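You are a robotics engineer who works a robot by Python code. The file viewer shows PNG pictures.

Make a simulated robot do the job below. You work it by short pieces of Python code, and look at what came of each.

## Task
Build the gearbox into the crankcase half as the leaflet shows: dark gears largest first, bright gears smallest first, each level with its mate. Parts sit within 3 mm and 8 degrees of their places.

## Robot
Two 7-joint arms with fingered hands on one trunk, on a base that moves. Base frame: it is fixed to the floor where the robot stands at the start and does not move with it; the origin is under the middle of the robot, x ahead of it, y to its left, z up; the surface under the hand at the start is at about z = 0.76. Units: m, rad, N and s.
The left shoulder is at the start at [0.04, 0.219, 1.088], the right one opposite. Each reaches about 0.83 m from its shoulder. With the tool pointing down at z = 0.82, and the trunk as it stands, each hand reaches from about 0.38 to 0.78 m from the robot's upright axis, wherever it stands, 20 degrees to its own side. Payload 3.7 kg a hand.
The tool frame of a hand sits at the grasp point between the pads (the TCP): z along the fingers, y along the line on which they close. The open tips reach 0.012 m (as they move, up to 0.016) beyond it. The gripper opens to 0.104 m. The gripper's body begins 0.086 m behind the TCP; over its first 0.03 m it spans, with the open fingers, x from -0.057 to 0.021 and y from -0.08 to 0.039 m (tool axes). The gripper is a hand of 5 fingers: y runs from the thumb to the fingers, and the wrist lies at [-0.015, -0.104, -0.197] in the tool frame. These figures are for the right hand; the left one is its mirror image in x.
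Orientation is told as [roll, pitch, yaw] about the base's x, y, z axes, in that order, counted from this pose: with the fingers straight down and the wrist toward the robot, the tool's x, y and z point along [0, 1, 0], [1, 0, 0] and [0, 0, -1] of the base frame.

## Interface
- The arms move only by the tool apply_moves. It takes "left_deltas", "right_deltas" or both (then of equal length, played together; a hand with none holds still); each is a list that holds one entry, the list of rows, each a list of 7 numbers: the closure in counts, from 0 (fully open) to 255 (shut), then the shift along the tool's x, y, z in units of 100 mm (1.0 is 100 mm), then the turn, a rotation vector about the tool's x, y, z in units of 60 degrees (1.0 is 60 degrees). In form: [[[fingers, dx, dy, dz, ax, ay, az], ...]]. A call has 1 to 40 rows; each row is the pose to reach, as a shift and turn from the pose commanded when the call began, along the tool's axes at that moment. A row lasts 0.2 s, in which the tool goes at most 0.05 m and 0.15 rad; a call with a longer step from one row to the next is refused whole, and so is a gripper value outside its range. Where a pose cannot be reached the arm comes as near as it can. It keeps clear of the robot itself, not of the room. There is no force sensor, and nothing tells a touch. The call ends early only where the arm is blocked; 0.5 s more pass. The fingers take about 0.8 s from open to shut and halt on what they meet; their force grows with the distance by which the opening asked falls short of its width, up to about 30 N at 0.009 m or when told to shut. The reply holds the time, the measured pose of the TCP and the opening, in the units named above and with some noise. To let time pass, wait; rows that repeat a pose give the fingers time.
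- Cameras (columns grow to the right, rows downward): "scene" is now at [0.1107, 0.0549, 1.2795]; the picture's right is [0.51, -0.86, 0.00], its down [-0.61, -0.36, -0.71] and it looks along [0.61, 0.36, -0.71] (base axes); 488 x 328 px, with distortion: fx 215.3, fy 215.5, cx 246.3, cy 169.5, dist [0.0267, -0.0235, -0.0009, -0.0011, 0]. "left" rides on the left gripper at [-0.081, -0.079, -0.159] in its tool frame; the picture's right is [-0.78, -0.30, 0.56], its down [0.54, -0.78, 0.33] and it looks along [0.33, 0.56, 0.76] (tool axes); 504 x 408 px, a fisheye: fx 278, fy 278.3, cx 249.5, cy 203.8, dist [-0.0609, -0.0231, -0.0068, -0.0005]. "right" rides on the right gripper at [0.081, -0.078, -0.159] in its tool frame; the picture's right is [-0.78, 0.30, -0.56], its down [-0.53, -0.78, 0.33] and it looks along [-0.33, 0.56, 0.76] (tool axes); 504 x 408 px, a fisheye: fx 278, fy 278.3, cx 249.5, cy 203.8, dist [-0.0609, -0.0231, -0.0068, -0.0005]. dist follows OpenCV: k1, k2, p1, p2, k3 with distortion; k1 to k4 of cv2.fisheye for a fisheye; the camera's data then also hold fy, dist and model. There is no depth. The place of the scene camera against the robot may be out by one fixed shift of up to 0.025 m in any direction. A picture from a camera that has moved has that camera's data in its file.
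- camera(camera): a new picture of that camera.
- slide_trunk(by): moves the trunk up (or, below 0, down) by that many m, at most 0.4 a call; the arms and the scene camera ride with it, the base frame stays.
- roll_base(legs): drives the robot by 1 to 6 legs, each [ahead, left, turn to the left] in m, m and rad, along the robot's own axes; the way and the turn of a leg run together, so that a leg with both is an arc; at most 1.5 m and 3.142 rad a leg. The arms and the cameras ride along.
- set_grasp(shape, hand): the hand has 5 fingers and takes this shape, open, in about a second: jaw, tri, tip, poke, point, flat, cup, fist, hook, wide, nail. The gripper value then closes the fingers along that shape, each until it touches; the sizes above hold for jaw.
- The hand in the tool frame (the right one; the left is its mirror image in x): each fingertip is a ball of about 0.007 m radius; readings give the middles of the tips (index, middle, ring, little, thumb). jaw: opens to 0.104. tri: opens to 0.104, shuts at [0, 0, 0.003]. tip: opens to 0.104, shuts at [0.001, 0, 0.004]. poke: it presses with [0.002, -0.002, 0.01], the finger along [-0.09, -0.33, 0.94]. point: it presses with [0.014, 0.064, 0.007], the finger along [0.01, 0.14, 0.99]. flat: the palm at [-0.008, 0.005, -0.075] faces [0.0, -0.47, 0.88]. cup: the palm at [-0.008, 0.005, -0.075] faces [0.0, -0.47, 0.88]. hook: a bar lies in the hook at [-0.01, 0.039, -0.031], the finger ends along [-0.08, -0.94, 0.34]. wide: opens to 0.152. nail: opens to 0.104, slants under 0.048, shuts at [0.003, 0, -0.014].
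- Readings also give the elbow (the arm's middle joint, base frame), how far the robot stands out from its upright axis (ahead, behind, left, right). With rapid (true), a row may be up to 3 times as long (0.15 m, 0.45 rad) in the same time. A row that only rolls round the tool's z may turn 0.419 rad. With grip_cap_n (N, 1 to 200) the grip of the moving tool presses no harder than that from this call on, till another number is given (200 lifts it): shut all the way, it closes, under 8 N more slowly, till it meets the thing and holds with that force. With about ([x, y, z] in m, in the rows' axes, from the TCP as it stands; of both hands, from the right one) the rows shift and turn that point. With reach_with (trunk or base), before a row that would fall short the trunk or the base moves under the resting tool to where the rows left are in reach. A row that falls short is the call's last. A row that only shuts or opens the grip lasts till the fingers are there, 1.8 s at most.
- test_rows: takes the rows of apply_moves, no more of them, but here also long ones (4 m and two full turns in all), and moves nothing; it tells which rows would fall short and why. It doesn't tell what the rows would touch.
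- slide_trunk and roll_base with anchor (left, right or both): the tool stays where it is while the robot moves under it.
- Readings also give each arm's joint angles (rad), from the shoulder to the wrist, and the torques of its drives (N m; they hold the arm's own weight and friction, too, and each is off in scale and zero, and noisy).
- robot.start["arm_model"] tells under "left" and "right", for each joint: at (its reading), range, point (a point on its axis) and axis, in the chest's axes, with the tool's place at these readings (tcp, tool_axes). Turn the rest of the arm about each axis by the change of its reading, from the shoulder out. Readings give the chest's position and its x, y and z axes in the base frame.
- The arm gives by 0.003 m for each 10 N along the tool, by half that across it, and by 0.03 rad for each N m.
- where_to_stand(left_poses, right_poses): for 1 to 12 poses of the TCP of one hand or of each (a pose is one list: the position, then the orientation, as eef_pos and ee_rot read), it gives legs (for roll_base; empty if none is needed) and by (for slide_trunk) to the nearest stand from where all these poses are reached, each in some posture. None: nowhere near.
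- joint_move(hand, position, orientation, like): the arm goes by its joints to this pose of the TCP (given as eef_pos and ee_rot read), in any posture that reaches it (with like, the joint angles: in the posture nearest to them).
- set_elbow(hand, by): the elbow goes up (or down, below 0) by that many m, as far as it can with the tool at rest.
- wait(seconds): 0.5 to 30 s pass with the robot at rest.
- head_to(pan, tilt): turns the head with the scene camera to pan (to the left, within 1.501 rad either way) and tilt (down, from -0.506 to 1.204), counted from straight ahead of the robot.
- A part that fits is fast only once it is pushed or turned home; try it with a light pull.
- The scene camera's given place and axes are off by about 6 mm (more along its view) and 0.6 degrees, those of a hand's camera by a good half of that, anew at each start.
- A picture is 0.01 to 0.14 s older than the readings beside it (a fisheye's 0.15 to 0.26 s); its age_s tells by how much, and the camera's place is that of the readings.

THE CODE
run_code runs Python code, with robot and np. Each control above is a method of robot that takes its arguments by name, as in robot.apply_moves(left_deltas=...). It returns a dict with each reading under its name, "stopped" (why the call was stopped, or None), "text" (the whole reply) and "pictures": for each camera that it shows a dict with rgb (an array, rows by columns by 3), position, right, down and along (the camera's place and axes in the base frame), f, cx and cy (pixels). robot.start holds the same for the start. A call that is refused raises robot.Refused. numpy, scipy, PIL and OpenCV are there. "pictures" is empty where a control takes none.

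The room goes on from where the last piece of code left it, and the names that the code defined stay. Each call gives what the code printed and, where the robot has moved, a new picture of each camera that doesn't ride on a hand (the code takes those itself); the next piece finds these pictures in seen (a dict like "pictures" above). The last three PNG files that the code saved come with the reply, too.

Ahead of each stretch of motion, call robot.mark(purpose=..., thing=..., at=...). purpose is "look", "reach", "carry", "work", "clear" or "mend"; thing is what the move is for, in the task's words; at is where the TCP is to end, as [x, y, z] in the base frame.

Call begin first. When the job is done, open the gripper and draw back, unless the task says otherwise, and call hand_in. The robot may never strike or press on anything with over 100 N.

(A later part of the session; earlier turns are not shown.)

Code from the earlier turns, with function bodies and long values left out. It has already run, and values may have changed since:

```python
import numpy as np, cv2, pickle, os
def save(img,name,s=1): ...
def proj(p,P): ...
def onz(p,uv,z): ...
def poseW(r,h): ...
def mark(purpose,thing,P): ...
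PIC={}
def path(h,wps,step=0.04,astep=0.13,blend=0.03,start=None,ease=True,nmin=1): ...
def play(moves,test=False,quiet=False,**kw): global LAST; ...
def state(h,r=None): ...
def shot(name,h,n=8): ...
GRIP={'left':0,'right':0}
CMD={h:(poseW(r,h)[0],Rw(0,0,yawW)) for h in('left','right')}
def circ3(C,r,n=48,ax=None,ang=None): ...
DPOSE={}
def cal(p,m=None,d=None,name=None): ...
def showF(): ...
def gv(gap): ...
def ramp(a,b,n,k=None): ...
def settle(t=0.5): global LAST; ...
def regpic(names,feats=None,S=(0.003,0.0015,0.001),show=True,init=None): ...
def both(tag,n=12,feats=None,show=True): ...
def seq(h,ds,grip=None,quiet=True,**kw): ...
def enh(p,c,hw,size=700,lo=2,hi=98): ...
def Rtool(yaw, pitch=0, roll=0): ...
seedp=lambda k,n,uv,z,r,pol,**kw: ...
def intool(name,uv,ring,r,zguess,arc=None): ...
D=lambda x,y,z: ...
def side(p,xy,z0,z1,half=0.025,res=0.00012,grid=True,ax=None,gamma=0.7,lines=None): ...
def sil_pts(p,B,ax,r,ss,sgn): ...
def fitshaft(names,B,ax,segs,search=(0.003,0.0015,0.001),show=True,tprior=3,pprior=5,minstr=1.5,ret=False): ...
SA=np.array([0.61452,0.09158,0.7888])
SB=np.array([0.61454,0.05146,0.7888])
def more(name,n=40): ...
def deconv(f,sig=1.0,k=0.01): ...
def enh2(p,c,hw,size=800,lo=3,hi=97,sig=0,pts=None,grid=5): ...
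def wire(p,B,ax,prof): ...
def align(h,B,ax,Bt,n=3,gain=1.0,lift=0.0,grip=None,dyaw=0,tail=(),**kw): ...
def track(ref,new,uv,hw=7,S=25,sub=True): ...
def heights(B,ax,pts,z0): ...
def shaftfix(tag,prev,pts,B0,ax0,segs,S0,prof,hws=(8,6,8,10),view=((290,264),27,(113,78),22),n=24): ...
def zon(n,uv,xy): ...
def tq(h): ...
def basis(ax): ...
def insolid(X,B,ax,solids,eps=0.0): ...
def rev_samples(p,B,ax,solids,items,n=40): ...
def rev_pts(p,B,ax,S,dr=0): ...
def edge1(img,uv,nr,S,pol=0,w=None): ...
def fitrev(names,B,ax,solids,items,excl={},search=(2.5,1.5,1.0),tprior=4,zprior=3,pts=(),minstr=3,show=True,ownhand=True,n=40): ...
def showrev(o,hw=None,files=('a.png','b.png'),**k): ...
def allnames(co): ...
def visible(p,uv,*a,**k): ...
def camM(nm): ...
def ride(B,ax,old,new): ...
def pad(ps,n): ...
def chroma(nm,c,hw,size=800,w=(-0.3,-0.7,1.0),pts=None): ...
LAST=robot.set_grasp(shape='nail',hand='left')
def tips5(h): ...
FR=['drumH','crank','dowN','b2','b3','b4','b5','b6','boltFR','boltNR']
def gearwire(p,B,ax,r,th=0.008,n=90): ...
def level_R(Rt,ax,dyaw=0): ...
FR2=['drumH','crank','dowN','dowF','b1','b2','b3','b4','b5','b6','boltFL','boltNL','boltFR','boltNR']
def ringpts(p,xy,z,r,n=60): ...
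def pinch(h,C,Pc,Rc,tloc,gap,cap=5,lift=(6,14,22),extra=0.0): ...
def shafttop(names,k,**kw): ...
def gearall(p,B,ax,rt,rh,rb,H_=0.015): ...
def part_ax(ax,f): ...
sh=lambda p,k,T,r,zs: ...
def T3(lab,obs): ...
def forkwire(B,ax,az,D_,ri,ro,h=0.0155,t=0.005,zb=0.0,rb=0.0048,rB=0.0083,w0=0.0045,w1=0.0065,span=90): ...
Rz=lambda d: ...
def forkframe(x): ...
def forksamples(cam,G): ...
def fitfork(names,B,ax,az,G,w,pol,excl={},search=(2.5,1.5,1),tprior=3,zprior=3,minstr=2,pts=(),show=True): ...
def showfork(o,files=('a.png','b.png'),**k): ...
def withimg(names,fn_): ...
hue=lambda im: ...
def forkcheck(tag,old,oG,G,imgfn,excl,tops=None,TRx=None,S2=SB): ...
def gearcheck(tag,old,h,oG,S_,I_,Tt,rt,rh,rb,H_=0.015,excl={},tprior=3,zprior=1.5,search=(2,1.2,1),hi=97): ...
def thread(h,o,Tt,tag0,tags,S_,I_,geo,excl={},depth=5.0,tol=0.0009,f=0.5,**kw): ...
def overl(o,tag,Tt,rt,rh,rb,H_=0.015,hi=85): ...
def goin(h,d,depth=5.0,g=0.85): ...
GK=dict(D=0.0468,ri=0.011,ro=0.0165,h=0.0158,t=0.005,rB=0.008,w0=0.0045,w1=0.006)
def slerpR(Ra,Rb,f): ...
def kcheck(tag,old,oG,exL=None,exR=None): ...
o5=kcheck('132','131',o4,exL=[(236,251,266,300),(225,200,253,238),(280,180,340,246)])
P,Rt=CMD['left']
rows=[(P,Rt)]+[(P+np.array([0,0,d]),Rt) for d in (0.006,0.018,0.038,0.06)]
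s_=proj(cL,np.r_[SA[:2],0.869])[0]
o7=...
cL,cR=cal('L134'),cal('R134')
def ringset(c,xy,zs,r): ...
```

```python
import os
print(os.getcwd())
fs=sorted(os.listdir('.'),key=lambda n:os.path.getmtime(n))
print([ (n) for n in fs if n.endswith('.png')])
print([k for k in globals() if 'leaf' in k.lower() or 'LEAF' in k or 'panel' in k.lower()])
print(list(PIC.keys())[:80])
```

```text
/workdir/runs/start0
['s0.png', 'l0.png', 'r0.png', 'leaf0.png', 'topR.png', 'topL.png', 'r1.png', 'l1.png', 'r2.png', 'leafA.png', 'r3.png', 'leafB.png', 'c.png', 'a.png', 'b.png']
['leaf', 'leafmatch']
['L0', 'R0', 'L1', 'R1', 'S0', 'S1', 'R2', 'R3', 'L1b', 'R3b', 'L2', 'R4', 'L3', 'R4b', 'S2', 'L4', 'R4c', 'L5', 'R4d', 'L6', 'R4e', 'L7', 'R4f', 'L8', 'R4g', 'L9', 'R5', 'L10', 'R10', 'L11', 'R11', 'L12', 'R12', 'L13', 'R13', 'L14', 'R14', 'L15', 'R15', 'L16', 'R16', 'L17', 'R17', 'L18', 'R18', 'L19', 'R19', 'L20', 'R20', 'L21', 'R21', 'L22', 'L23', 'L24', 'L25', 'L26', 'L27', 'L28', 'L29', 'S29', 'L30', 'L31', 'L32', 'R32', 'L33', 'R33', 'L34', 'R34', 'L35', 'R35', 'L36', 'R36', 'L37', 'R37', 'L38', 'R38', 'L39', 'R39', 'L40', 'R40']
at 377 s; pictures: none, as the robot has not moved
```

View /workdir/runs/start0/leafB.png

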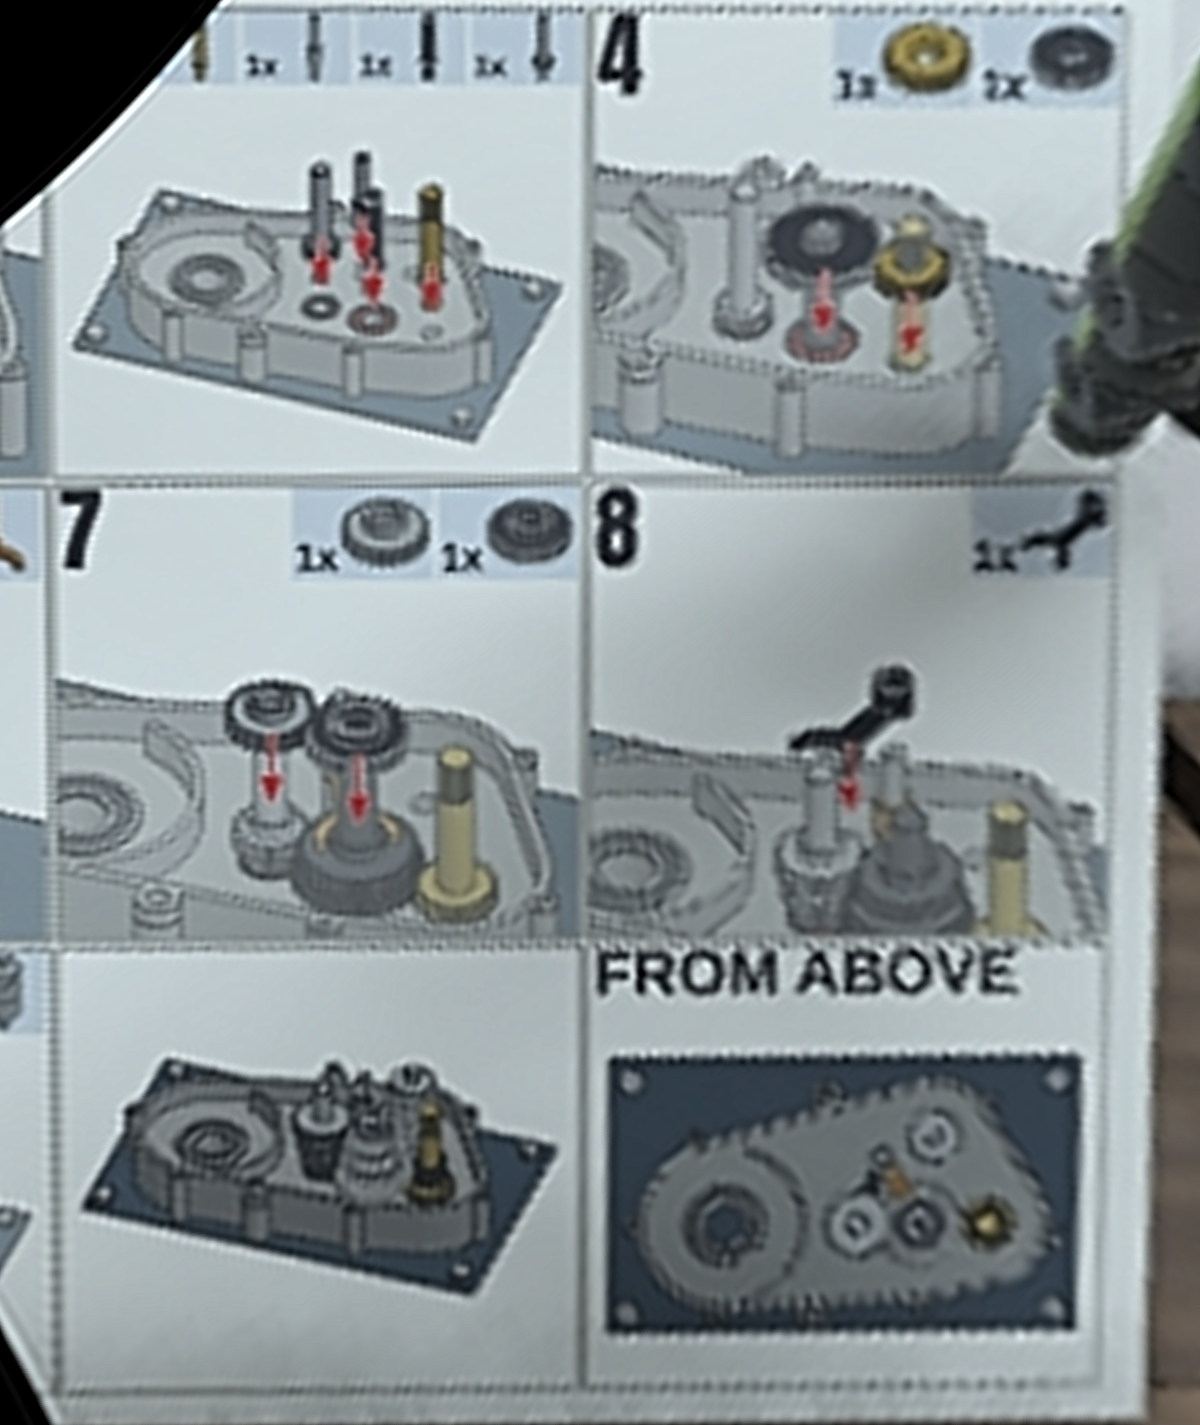

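View /workdir/runs/start0/leafA.png

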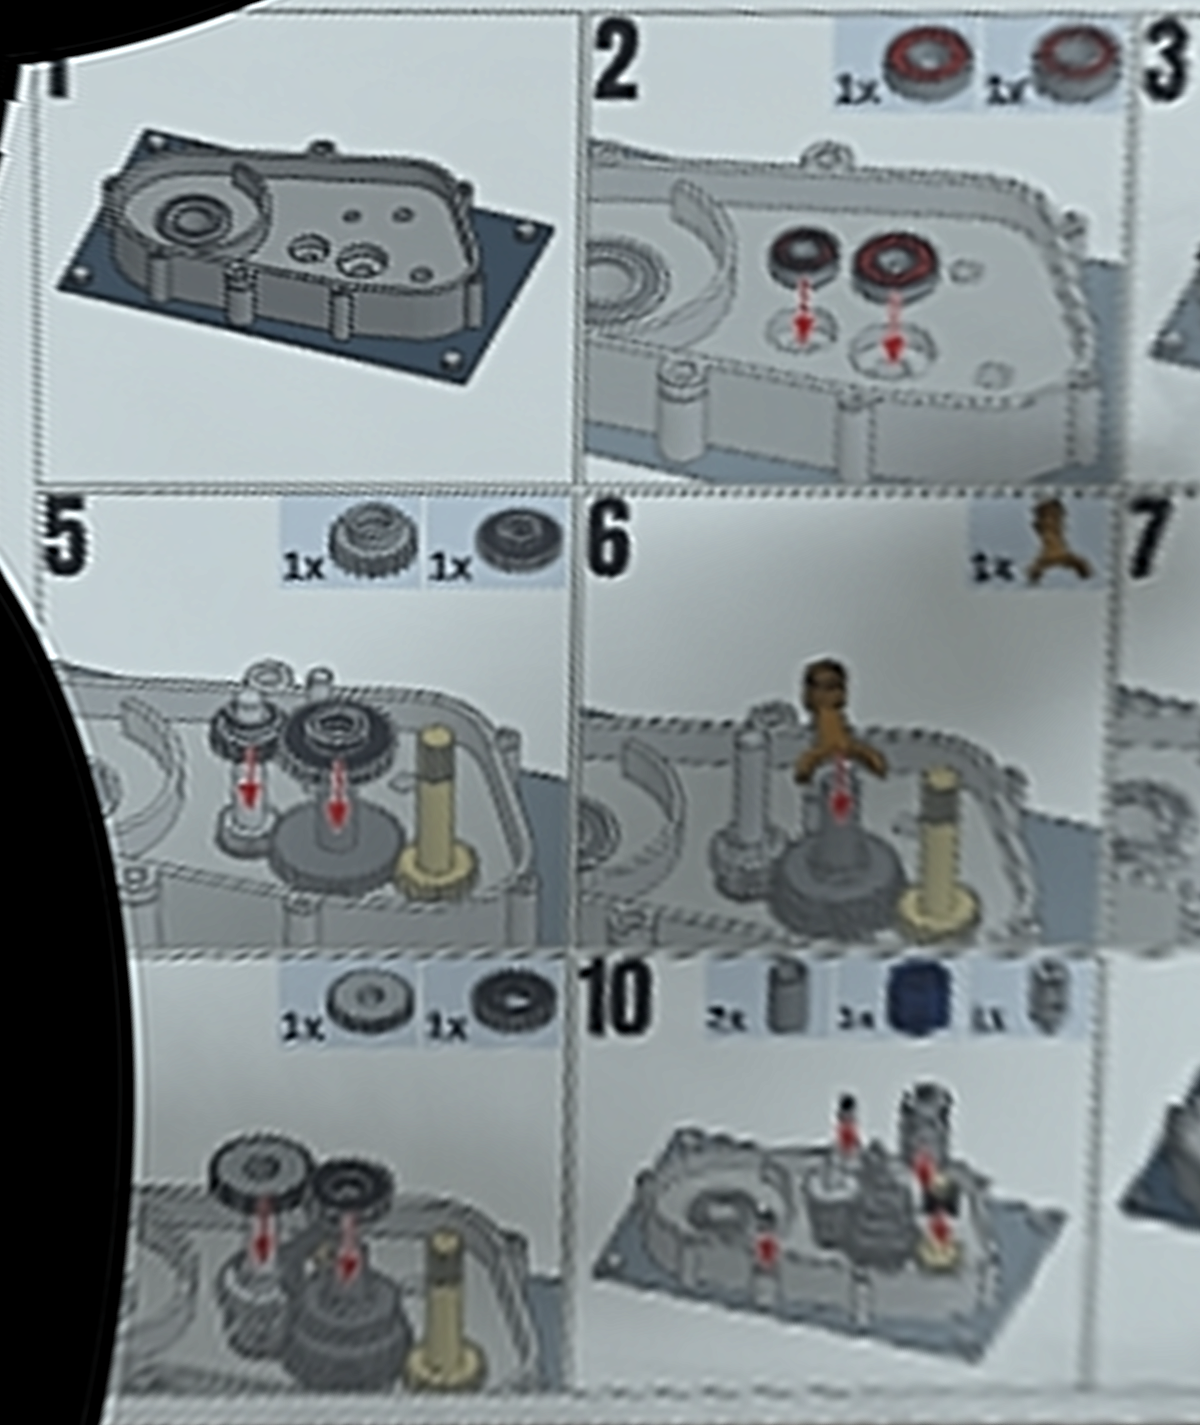

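```python
Rt=Rtool(-10,2); C=np.array([0.584,0.494,0.7752])
Pg=C-Rt@(np.array([-2,-0.6,-15.3])*1e-3); Ph=np.r_[Pg[:2],0.774]
P0,R0=CMD['left']
wps=[(np.array([0.65,0.17,0.892]),slerpR(R0,Rt,0.25)),(np.r_[Ph[:2]+[0.004,-0.03],0.83],Rt),(Ph,Rt)]
ps=path('left',wps); print(len(ps))
gs=ramp(GRIP['left'],gv(0.0475),len(ps),6)
r=play({'left':(ps,gs)},test=True); print(np.round(gs))
```

```text
14
every row is in reach
left fingertips at the last pose, as now bent (base frame): [[0.343, 0.699, 0.787], [0.318, 0.704, 0.821], [0.311, 0.719, 0.83], [0.307, 0.729, 0.836], [0.303, 0.689, 0.79]]
[182. 174. 165. 156. 147. 139. 139. 139. 139. 139. 139. 139. 139. 139.]
at 377 s; pictures: scene
```

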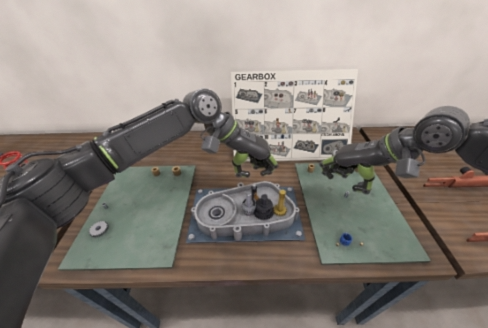

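```python
mark('reach','largest bright gear',Pg)
play({'left':(ps,gs)},quiet=True); settle(); state('left')
shot('L135','left',24); DPOSE['L135']=np.zeros(6)
p=cal('L135'); Pc,Rc=poseW(LAST,'left')
c_=np.round(proj(p,C)[0]); 
save(enh2(PIC['L135'],tuple(c_),60,pts=gearall(p,np.r_[C[:2],0.7672],np.array([0,0,1.]),0.022,0,0.0068,0.008)),'a.png')
```

```text
left t 381.2 P [0.5858 0.4978 0.7727] rpy [-0.1  2.2 -9.9] err mm [ 1.4  1.8 -1.3] deg [-0.08  0.19  0.1 ] gap 0.0478 q [1.033, 1.452, -1.375, 1.813, 1.229, -0.672, 0.332]
at 381 s; pictures: scene, a.png
```

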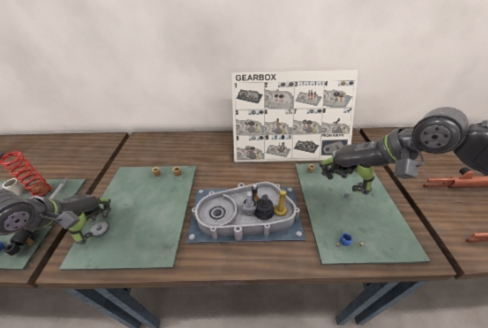

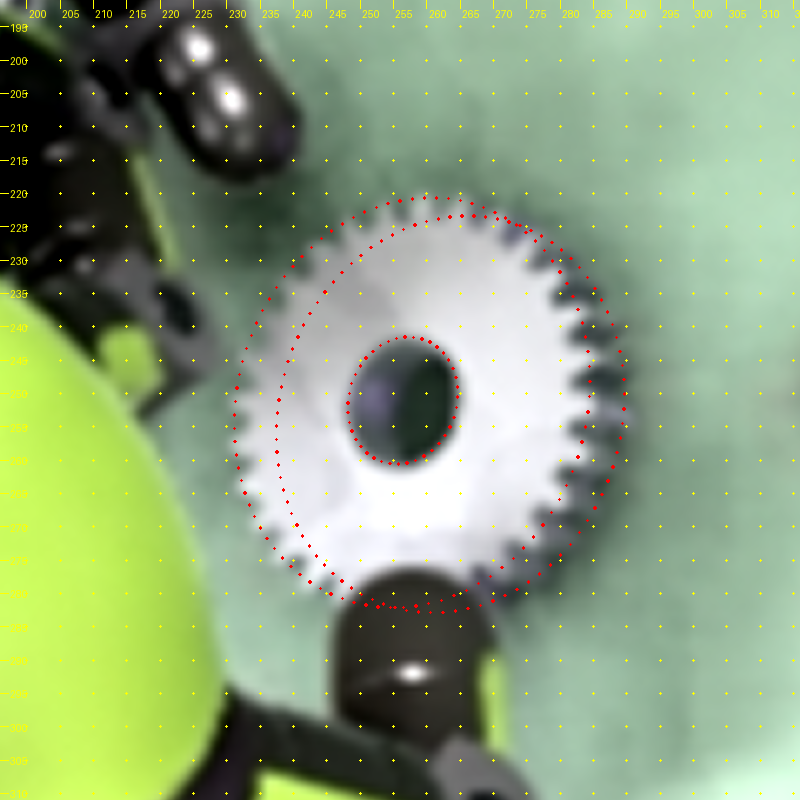

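```python
B4S=[(0,0.008,0.0205,0.007)]
B4I=[('c',0.008,0.007,{'inner':1,'pol':1}),('c',0,0.007,{'inner':1,'pol':1})]
ob=fitrev(['L135'],np.r_[C[:2],0.7672],[0,0,1],B4S,B4I,search=(2,1,1),tprior=0.1,zprior=0.1,n=60)
X=ob['B']+[0,0,0.008]
Gf=pinch('left',X,Pc,Rc,(-2.0,-0.6,-15.3),0.0475,cap=5)
mark('carry','largest bright gear',[SA[0],SA[1],0.84])
seq('left',[[0,0,5],[0,0,13],[0,0,22]])
shot('L136','left',24); DPOSE['L136']=np.zeros(6)
P1,R1=poseW(LAST,'left'); Bp=P1+R1@np.array([-2,-0.6,-7.3])*1e-3
p=cal('L136'); c_=np.round(proj(p,Bp)[0])
save(enh2(PIC['L136'],tuple(c_),60,pts=gearall(p,Bp,np.array([0,0,1.]),0.022,0,0.007,0.008)),'a.png')
```

```text
B [0.5837  0.49413 0.7672 ] tilt deg [0.01 0.01] sd mm [0.08 0.07 0.1 ] [0.1 0.1] {'L135': (79, 85)} dr [-0.1, -0.3]
left t 383.3 P [0.5824 0.4943 0.7627] rpy [-0.1  2.2 -9.9] err mm [-0.2  0.   1.5] deg [-0.08  0.19  0.1 ] gap 0.0349 q [1.011, 1.447, -1.386, 1.815, 1.194, -0.642, 0.36]
{'left_joint torques': [7.1, 7.0, 5.4, 0.9, 0.1, 0.5, -0.2]}
left t 384.8 P [0.5827 0.4927 0.7833] rpy [-0.1  2.2 -9.9] err mm [ 0.1 -1.5  0.1] deg [-0.08  0.19  0.1 ] gap 0.0345 q [1.037, 1.47, -1.358, 1.848, 1.227, -0.695, 0.346]
at 385 s; pictures: scene, a.png
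```

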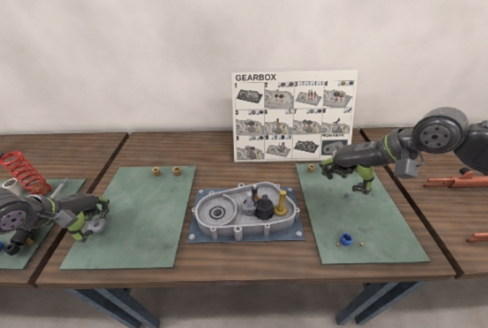

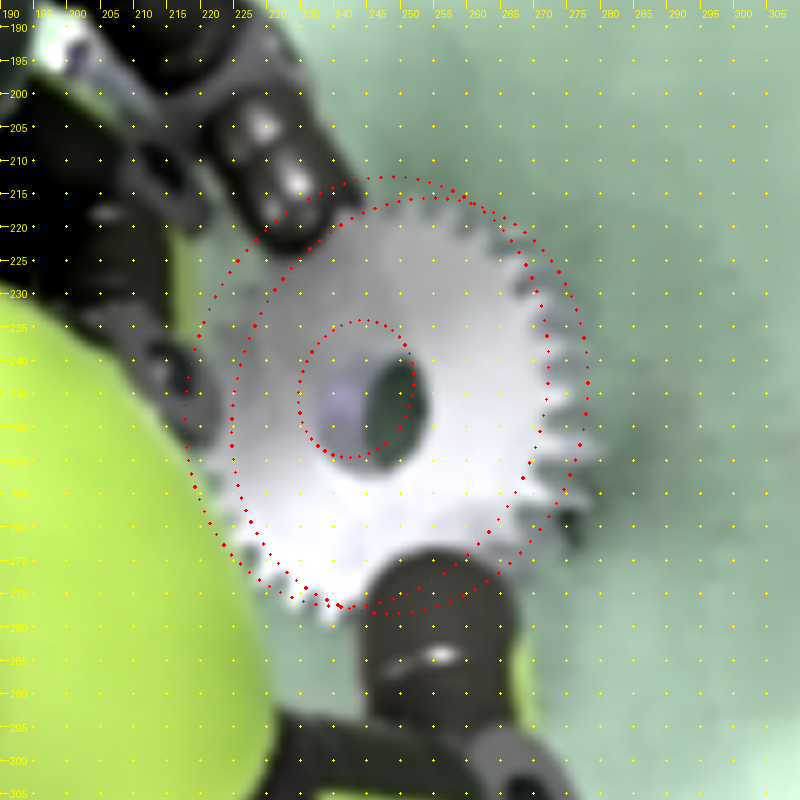

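```python
more('L136',40)
B4S=[(0,0.008,0.0205,0.0068)]
B4I=[('c',0.008,0.0068,{'inner':1,'pol':1}),('c',0,0.0068,{'inner':1,'pol':1})]
T0=onz(p,(245.7,247.7),Bp[2]+0.007)-[0,0,0.008]
o1=fitrev(['L136'],T0,[0,0,1],B4S,B4I,search=(2,1,1),tprior=6,zprior=1.0,n=60,minstr=2)
print((o1['B']-P1)@R1*1e3)
p=cal('L136')
save(enh2(PIC['L136'],tuple(c_),44,pts=np.vstack([gearall(p,o1['B'],o1['ax'],0.022,0,0.0068,0.008),gearwire(p,o1['B'],o1['ax'],0.0068,0)])),'a.png')
```

```text
B [0.58    0.49049 0.78967] tilt deg [-2.84  2.85] sd mm [0.58 0.44 0.98] [0.84 0.76] {'L136': (65, 67)} dr [-0.0, -0.1]
[-2.67548842 -2.52630887 -6.27795558]
at 385 s; pictures: a.png
```

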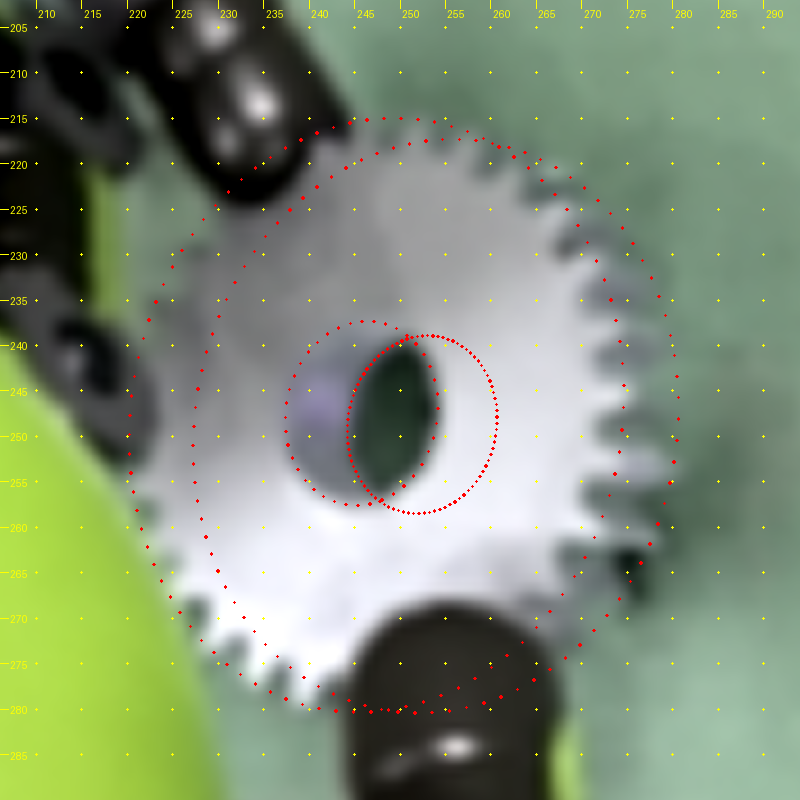

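```python
loc=(o1['B']-P1)@R1
Rt=level_R(CMD['left'][1],part_ax(o1['ax'],0.8),dyaw=-40)
Bt=np.r_[SA[:2],0.8765]; Pt=Bt-Rt@loc; print(Pt)
P0,R0=CMD['left']
wps=[(np.array([0.587,0.46,0.85]),slerpR(R0,Rt,0.2)),(np.array([0.605,0.2,0.89]),slerpR(R0,Rt,0.85)),(Pt+[0,0.008,0.010],Rt),(Pt,Rt)]
ps=path('left',wps,step=0.035); print(len(ps))
play({'left':(ps,None)},quiet=True); settle(); state('left')
TI=np.r_[SA[:2],0.8692]
o2=gearcheck('137','136','left',o1,B4S,B4I,TI,0.022,0,0.0068,H_=0.008)
```

```text
[0.61802097 0.09188924 0.87012813]
15
left t 389.4 P [0.6169 0.0915 0.8689] rpy [  1.8   4.5 -49.8] err mm [-1.2 -0.4 -1.2] deg [-0.17 -0.04  0.06] gap 0.0338 q [1.421, 0.511, -1.422, 1.787, 1.201, -1.161, 0.429]
ride [-0.28 -1.35  6.61] [-0.29  0.98]
B [0.61624 0.09004 0.87324] tilt deg [-1.76  2.13] sd mm [0.16 0.14 0.1 ] [0.94 0.98] {'L137': (52, 59), 'R137': (60, 60)} dr [0.1, 0.3, -0.1, 0.0]
fit [ 1.72 -1.54  4.04]
at 389 s; pictures: scene, a.png, b.png
```

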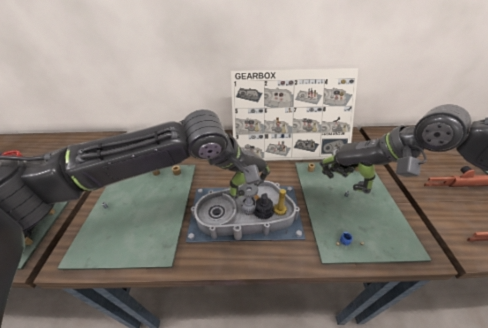

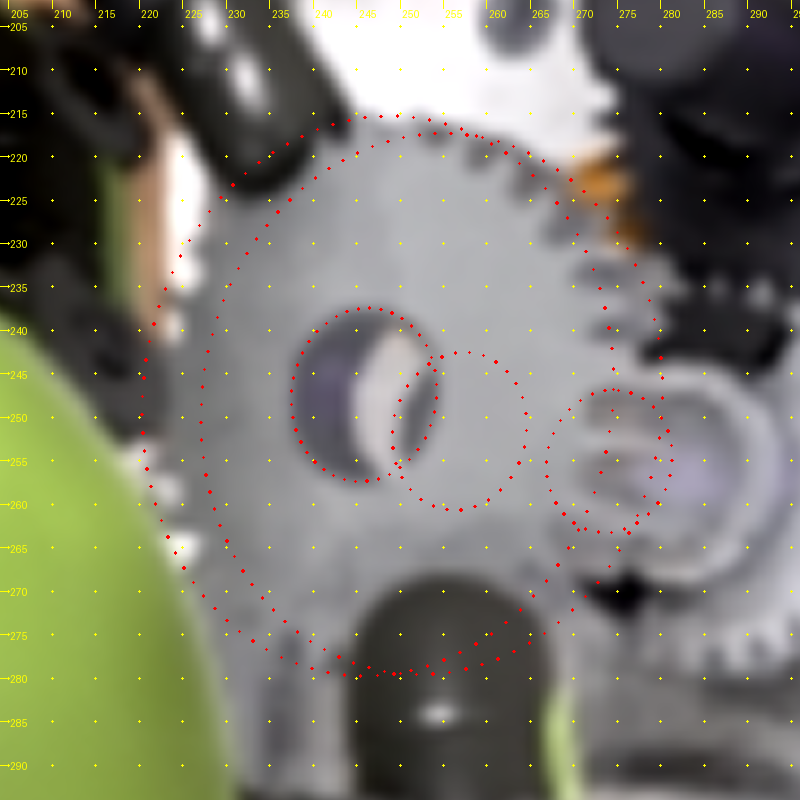

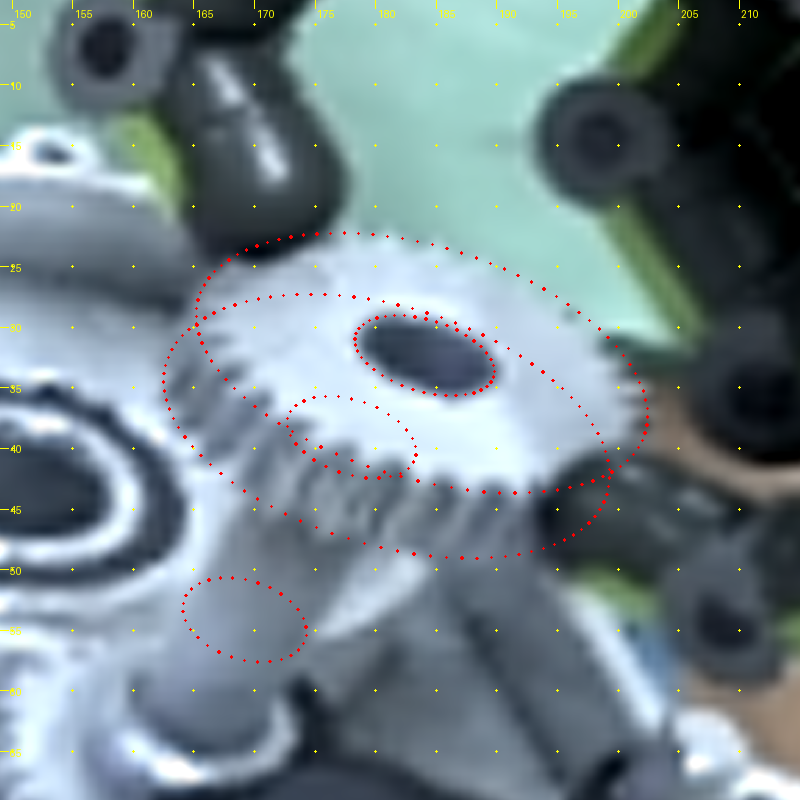

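```python
TI,oI=shafttop(['L134','R134'],'in',s0=0.048)
TO,oO=shafttop(['L134','R134'],'out',s0=0.048)
B4J=B4I+[('c',0.008,0.0205,{'pol':-1,'free':1,'pics':'R'})]
align('left',o2['B'],part_ax(o2['ax'],0.8),TI+[0,0,0.0022],n=2)
o3=gearcheck('138','137','left',o2,B4S,B4I,TI,0.0215,0,0.0068,H_=0.008)
```

```text
B [0.61486 0.09063 0.78853] tilt deg [-0.28  0.34] sd mm [0.36 0.6  0.18] [0.31 0.48] {'L134': (48, 66), 'R134': (59, 65)} dr [0.4, -0.0, 0.2, -0.0]
in [0.6145 0.0911 0.8689] [-0.05 -0.47]
B [0.61171 0.05102 0.78862] tilt deg [2.41 0.45] sd mm [0.56 0.83 0.16] [0.55 0.79] {'L134': (36, 44), 'R134': (40, 45)} dr [-0.5, 0.4, 0.2, 0.4]
out [0.6145 0.0515 0.8545] [-0.06  0.08]
left t 390.6 P [0.616  0.0923 0.8679] rpy [  2.1   7.  -49.7] err mm [-0.1 -0.7 -0.1] deg [ 0.28 -0.    0.14] gap 0.0338 q [1.431, 0.492, -1.429, 1.763, 1.227, -1.194, 0.417]
ride [0.5  1.04 2.56] [-0.33  0.24]
B [0.61508 0.09227 0.87133] tilt deg [ 0.12 -0.14] sd mm [0.16 0.14 0.11] [0.95 0.93] {'L138': (60, 60), 'R138': (60, 60)} dr [0.1, 0.0, -0.2, 0.0]
fit [0.61 1.16 2.4 ]
at 391 s; pictures: scene, a.png, b.png
```

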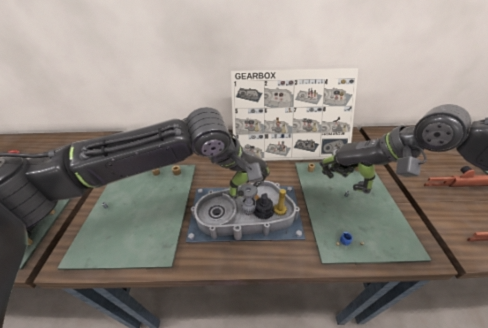

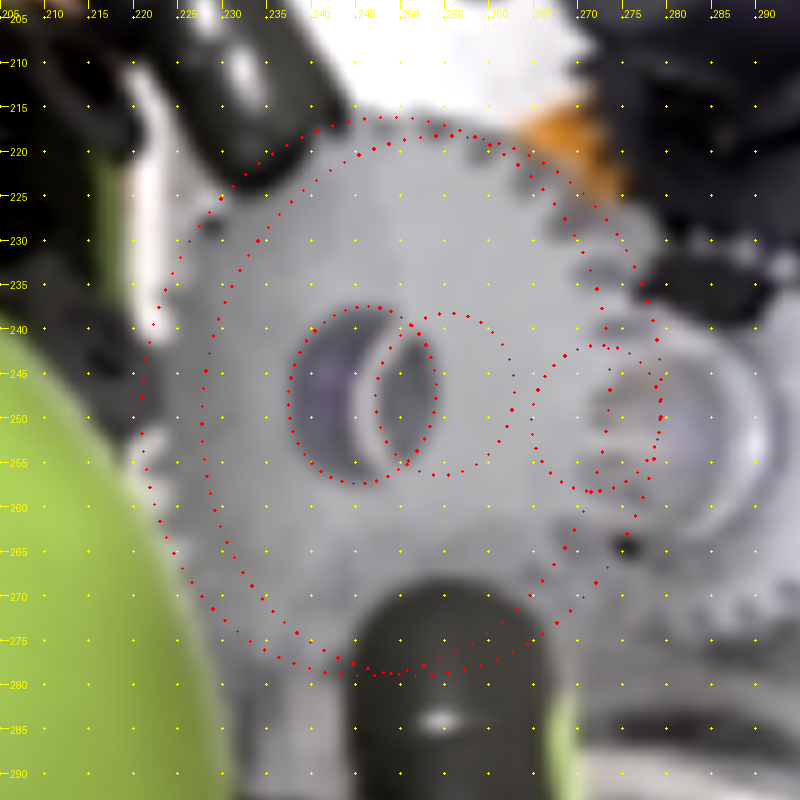

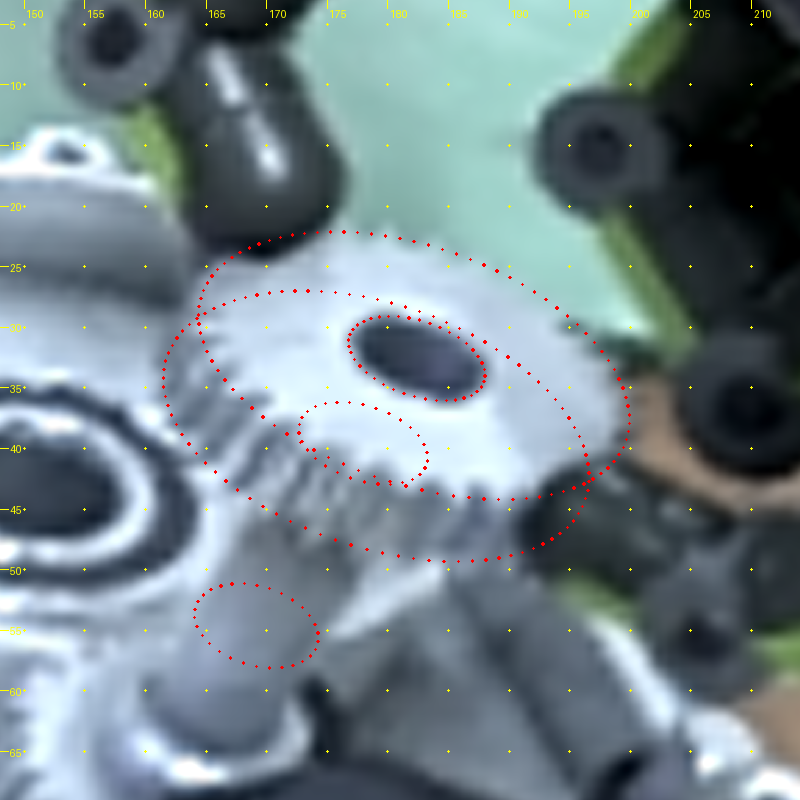

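```python
goin('left',np.array([0.5,1.0,2.4]),depth=5.5,g=0.85)
o4=gearcheck('139','138','left',o3,B4S,B4I[:1],TI,0.0215,0,0.0068,H_=0.008,tprior=2)
```

```text
{'left_joint torques': [14.8, 1.0, 7.0, 0.7, -0.2, 0.7, -0.1]}
left t 392.3 P [0.616  0.0931 0.8593] rpy [  2.1   7.  -49.7] err mm [ 0.2  0.9 -0.8] deg [ 0.28 -0.    0.14] gap 0.0338 q [1.417, 0.494, -1.436, 1.761, 1.211, -1.183, 0.419]
{'left_joint torques': [14.9, 0.5, 7.1, 0.8, -0.2, 0.6, -0.1]}
ride [ 0.69  1.11 -5.16] [ 0.12 -0.14]
B [0.6148  0.09204 0.864  ] tilt deg [1.25 0.85] sd mm [0.15 0.13 0.11] [0.89 0.87] {'L139': (59, 60), 'R139': (58, 60)} dr [0.1, -0.0]
fit [ 0.33  0.93 -4.92]
at 392 s; pictures: scene, a.png, b.png
```

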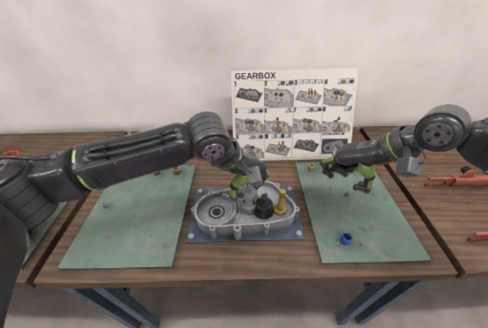

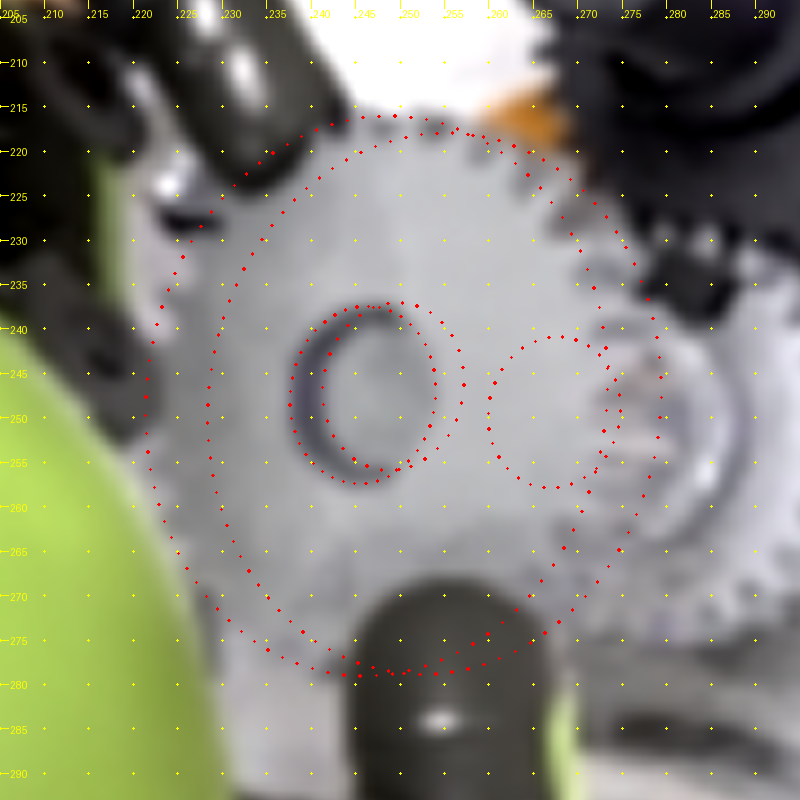

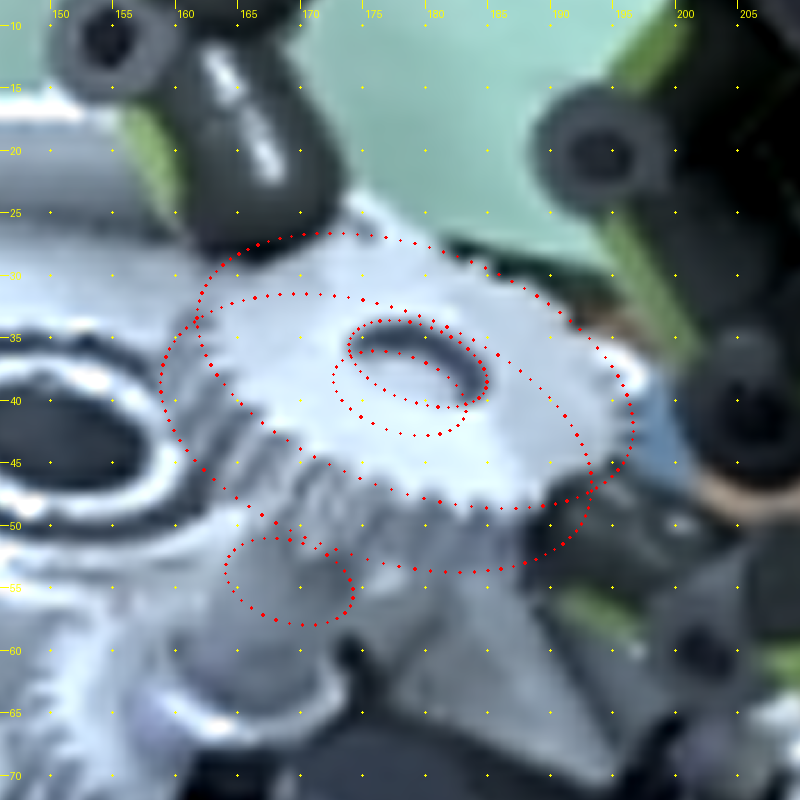

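```python
seq('left',[[-0.2,-0.5,-5],[-0.3,-0.6,-11],[-0.3,-0.6,-17],[-0.3,-0.6,-21]]); print(tq('left'))
o5=gearcheck('140','139','left',o4,B4S,B4I[:1],TI,0.0215,0,0.0068,H_=0.008,tprior=2)
```

```text
left t 393.8 P [0.6167 0.0918 0.8398] rpy [  2.1   7.  -49.7] err mm [1.2 0.2 0.7] deg [ 0.28 -0.    0.14] gap 0.0338 q [1.381, 0.487, -1.454, 1.754, 1.171, -1.155, 0.422]
{'left_joint torques': [14.7, 0.6, 7.2, 1.0, -0.1, 0.8, -0.1]}
ride [  0.04  -1.08 -24.71] [1.27 0.8 ]
B [0.61398 0.08991 0.84374] tilt deg [2.17 0.87] sd mm [0.27 0.35 0.2 ] [1.4  1.64] {'L140': (22, 27), 'R140': (37, 38)} dr [0.1, -0.2]
fit [ -0.49  -1.19 -25.18]
at 394 s; pictures: scene, a.png, b.png
```

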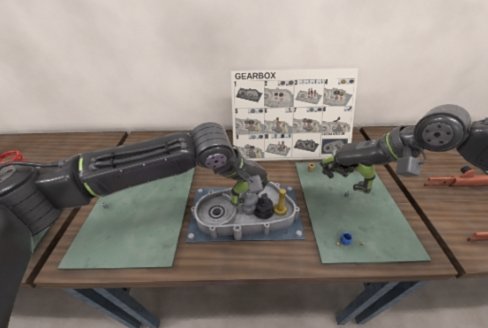

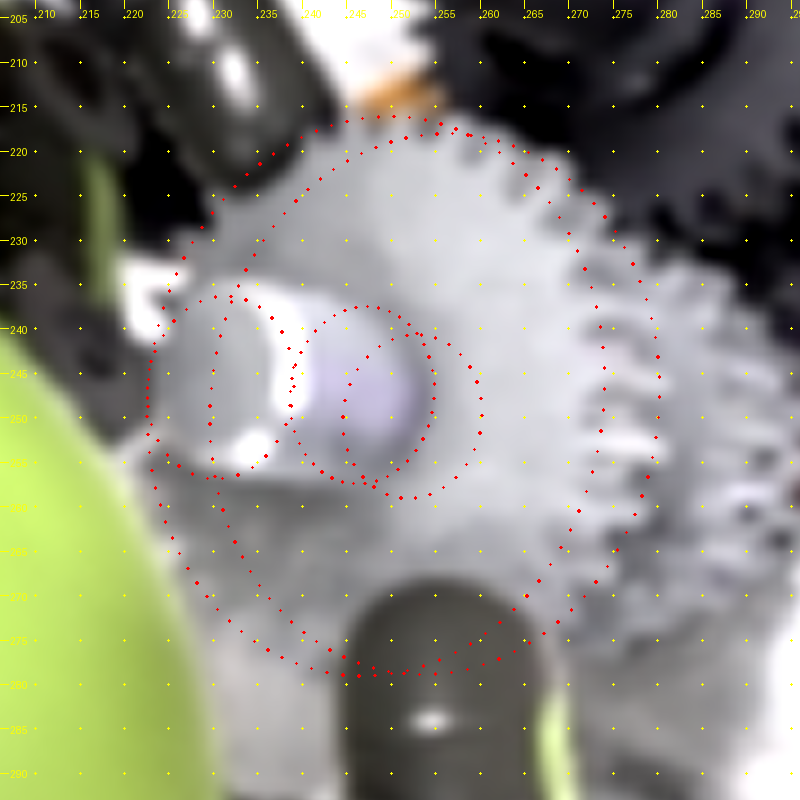

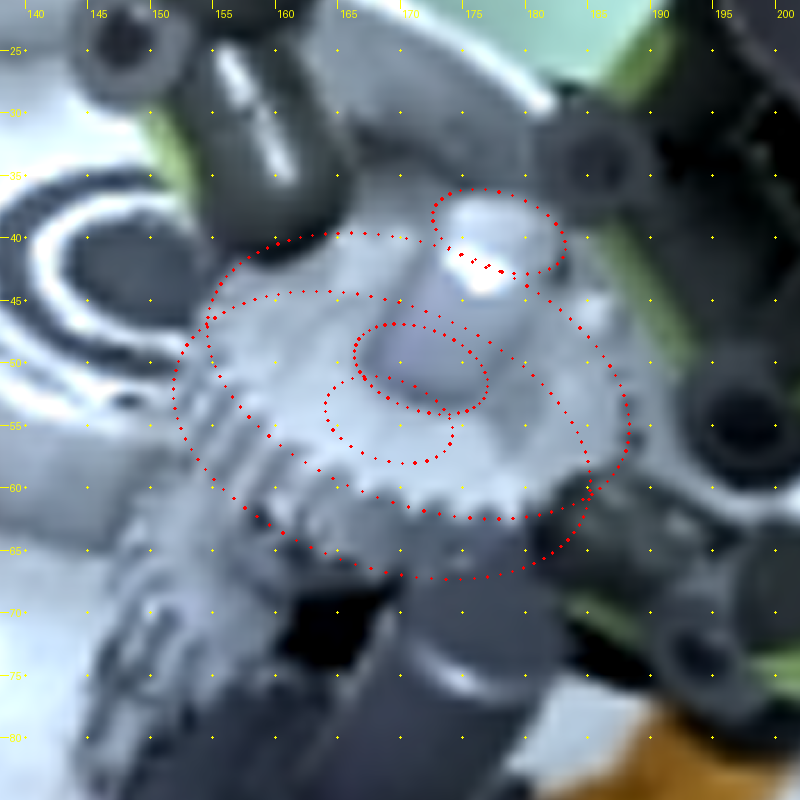

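```python
P,Rt=CMD['left']
mark('clear','largest bright gear',P+[0,0,0.05])
rows=[(P+[0,0.0005,0],Rt)]+[(P+np.array([0,0.001,d]),Rt) for d in (0.0,0.008,0.025,0.048)]
play({'left':(rows,[gv(0.0475)]*5)},quiet=True); settle(); state('left')
shot('L141','left',30); shot('R141','right',30)
regpic(['L141'],feats=FR2,show=False); regpic(['R141'],feats=FR,show=False)
Bs=np.r_[SA[:2],0.8305]
for nm,fn_ in (('L141','a.png'),('R141','b.png')):
    p=cal(nm); g_=gearall(p,Bs,np.array([0,0,1.]),0.0215,0,0.0068,0.008); c_=np.round((g_.min(0)+g_.max(0))/2)
    save(enh2(PIC[nm],tuple(c_),int((g_.max(0)-g_.min(0)).max()/2+16),pts=g_),fn_)
```

```text
left t 396.4 P [0.6163 0.0941 0.8883] rpy [  1.9   6.9 -49.7] err mm [0.8 1.5 1.2] deg [0.04 0.02 0.17] gap 0.0491 q [1.456, 0.489, -1.395, 1.761, 1.257, -1.236, 0.408]
at 396 s; pictures: scene, a.png, b.png
```

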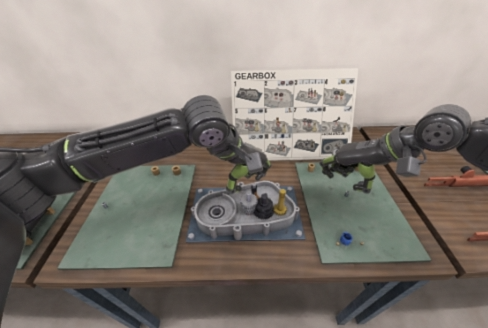

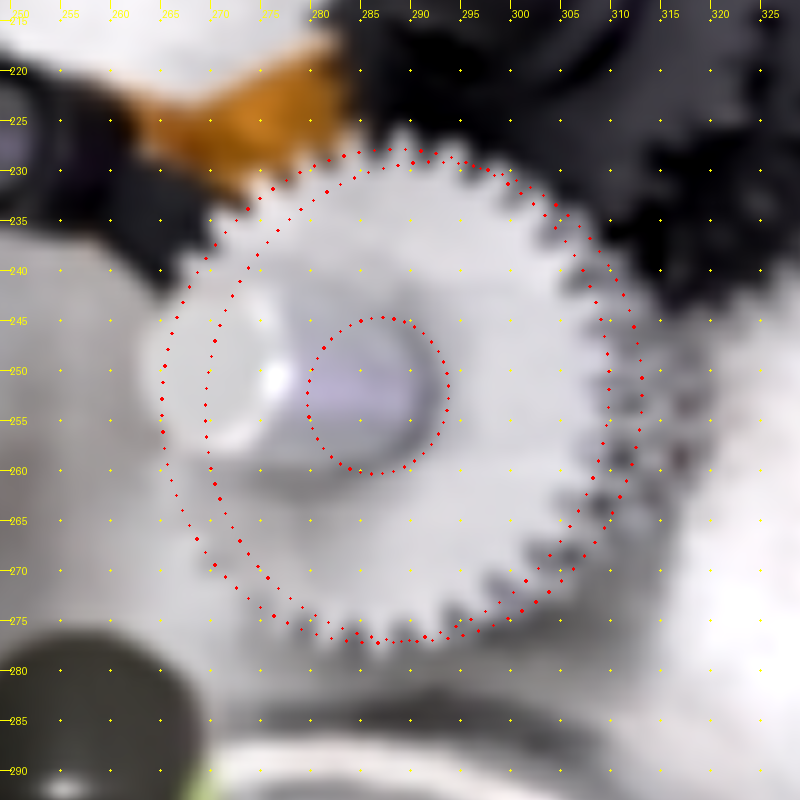

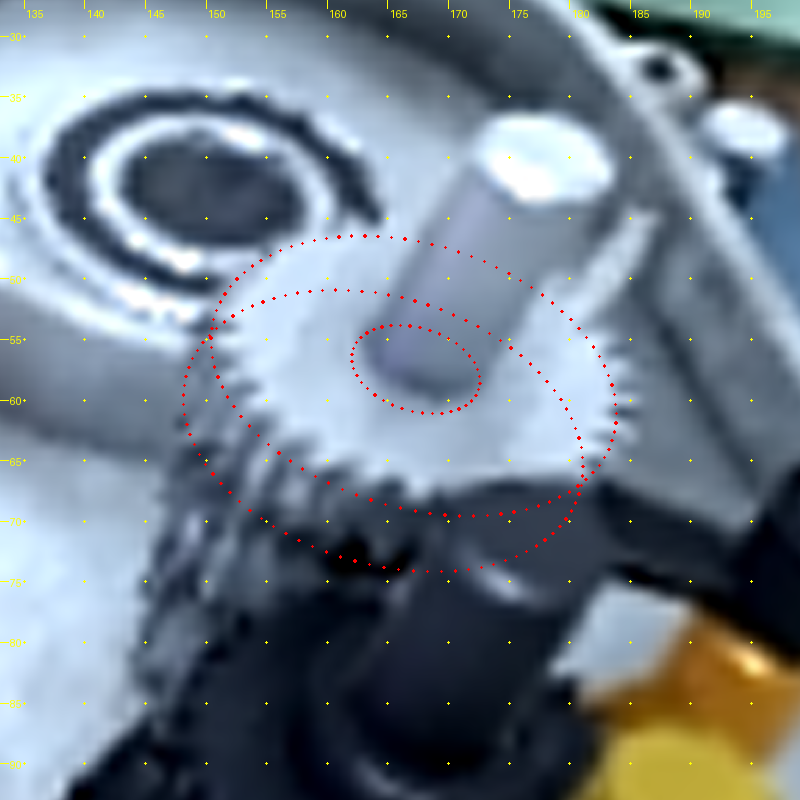

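```python
more('L141',40); more('R141',40)
cR=cal('R141')
o6=fitrev(['L141','R141'],Bs+[0,0,0.001],[0,0,1],[(0,0.008,0.0205,0.0068),(0,0.038,0.0066,0)],[('c',0.008,0.0068,{'inner':1,'pol':1}),('c',0.008,0.0205,{'inner':1,'pol':-1,'free':1})],search=(1.5,1,1),tprior=2,zprior=2,n=80,minstr=2,excl={'R':[(168,64,185,80)]})
showrev(o6)
o7=fitrev(['L134','R134'],np.r_[SB[:2],0.8155],[0,0,1],[(0,0.008,0.022,0.0084),(0.008,0.015,0.012,0.0084),(0,0.039,0.008,0)],[('c',0.015,0.012,{'inner':1,'pol':-1}),('c',0.015,0.0084,{'inner':1,'pol':1})],search=(1.5,1,1),tprior=0.5,zprior=2,n=60,minstr=1.5)
o8=fitrev(['L134','R134'],np.r_[SA[:2],0.8155],[0,0,1],[(0,0.008,0.018,0.0068),(0.008,0.015,0.0104,0.0068),(0,0.054,0.0065,0)],[('c',0.015,0.0104,{'inner':1,'pol':-1}),('c',0.015,0.0068,{'inner':1,'pol':1})],search=(1.5,1,1),tprior=0.5,zprior=2,n=60,minstr=1.5)
```

```text
B [0.6146  0.09156 0.83284] tilt deg [-0.74 -1.31] sd mm [0.13 0.12 0.15] [0.66 0.66] {'L141': (70, 94), 'R141': (80, 103)} dr [0.6, -0.3, 0.2, -0.0]
B [0.6151  0.05142 0.8153 ] tilt deg [-0.17 -0.25] sd mm [0.17 0.19 0.16] [0.47 0.48] {'L134': (36, 43), 'R134': (45, 72)} dr [-0.1, 0.3, 0.6, -0.1]
B [0.61499 0.09125 0.8162 ] tilt deg [-0.18 -0.06] sd mm [0.14 0.17 0.14] [0.46 0.48] {'L134': (64, 76), 'R134': (63, 77)} dr [-0.2, 0.7, 0.2, 0.5]
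at 396 s; pictures: a.png, b.png
```

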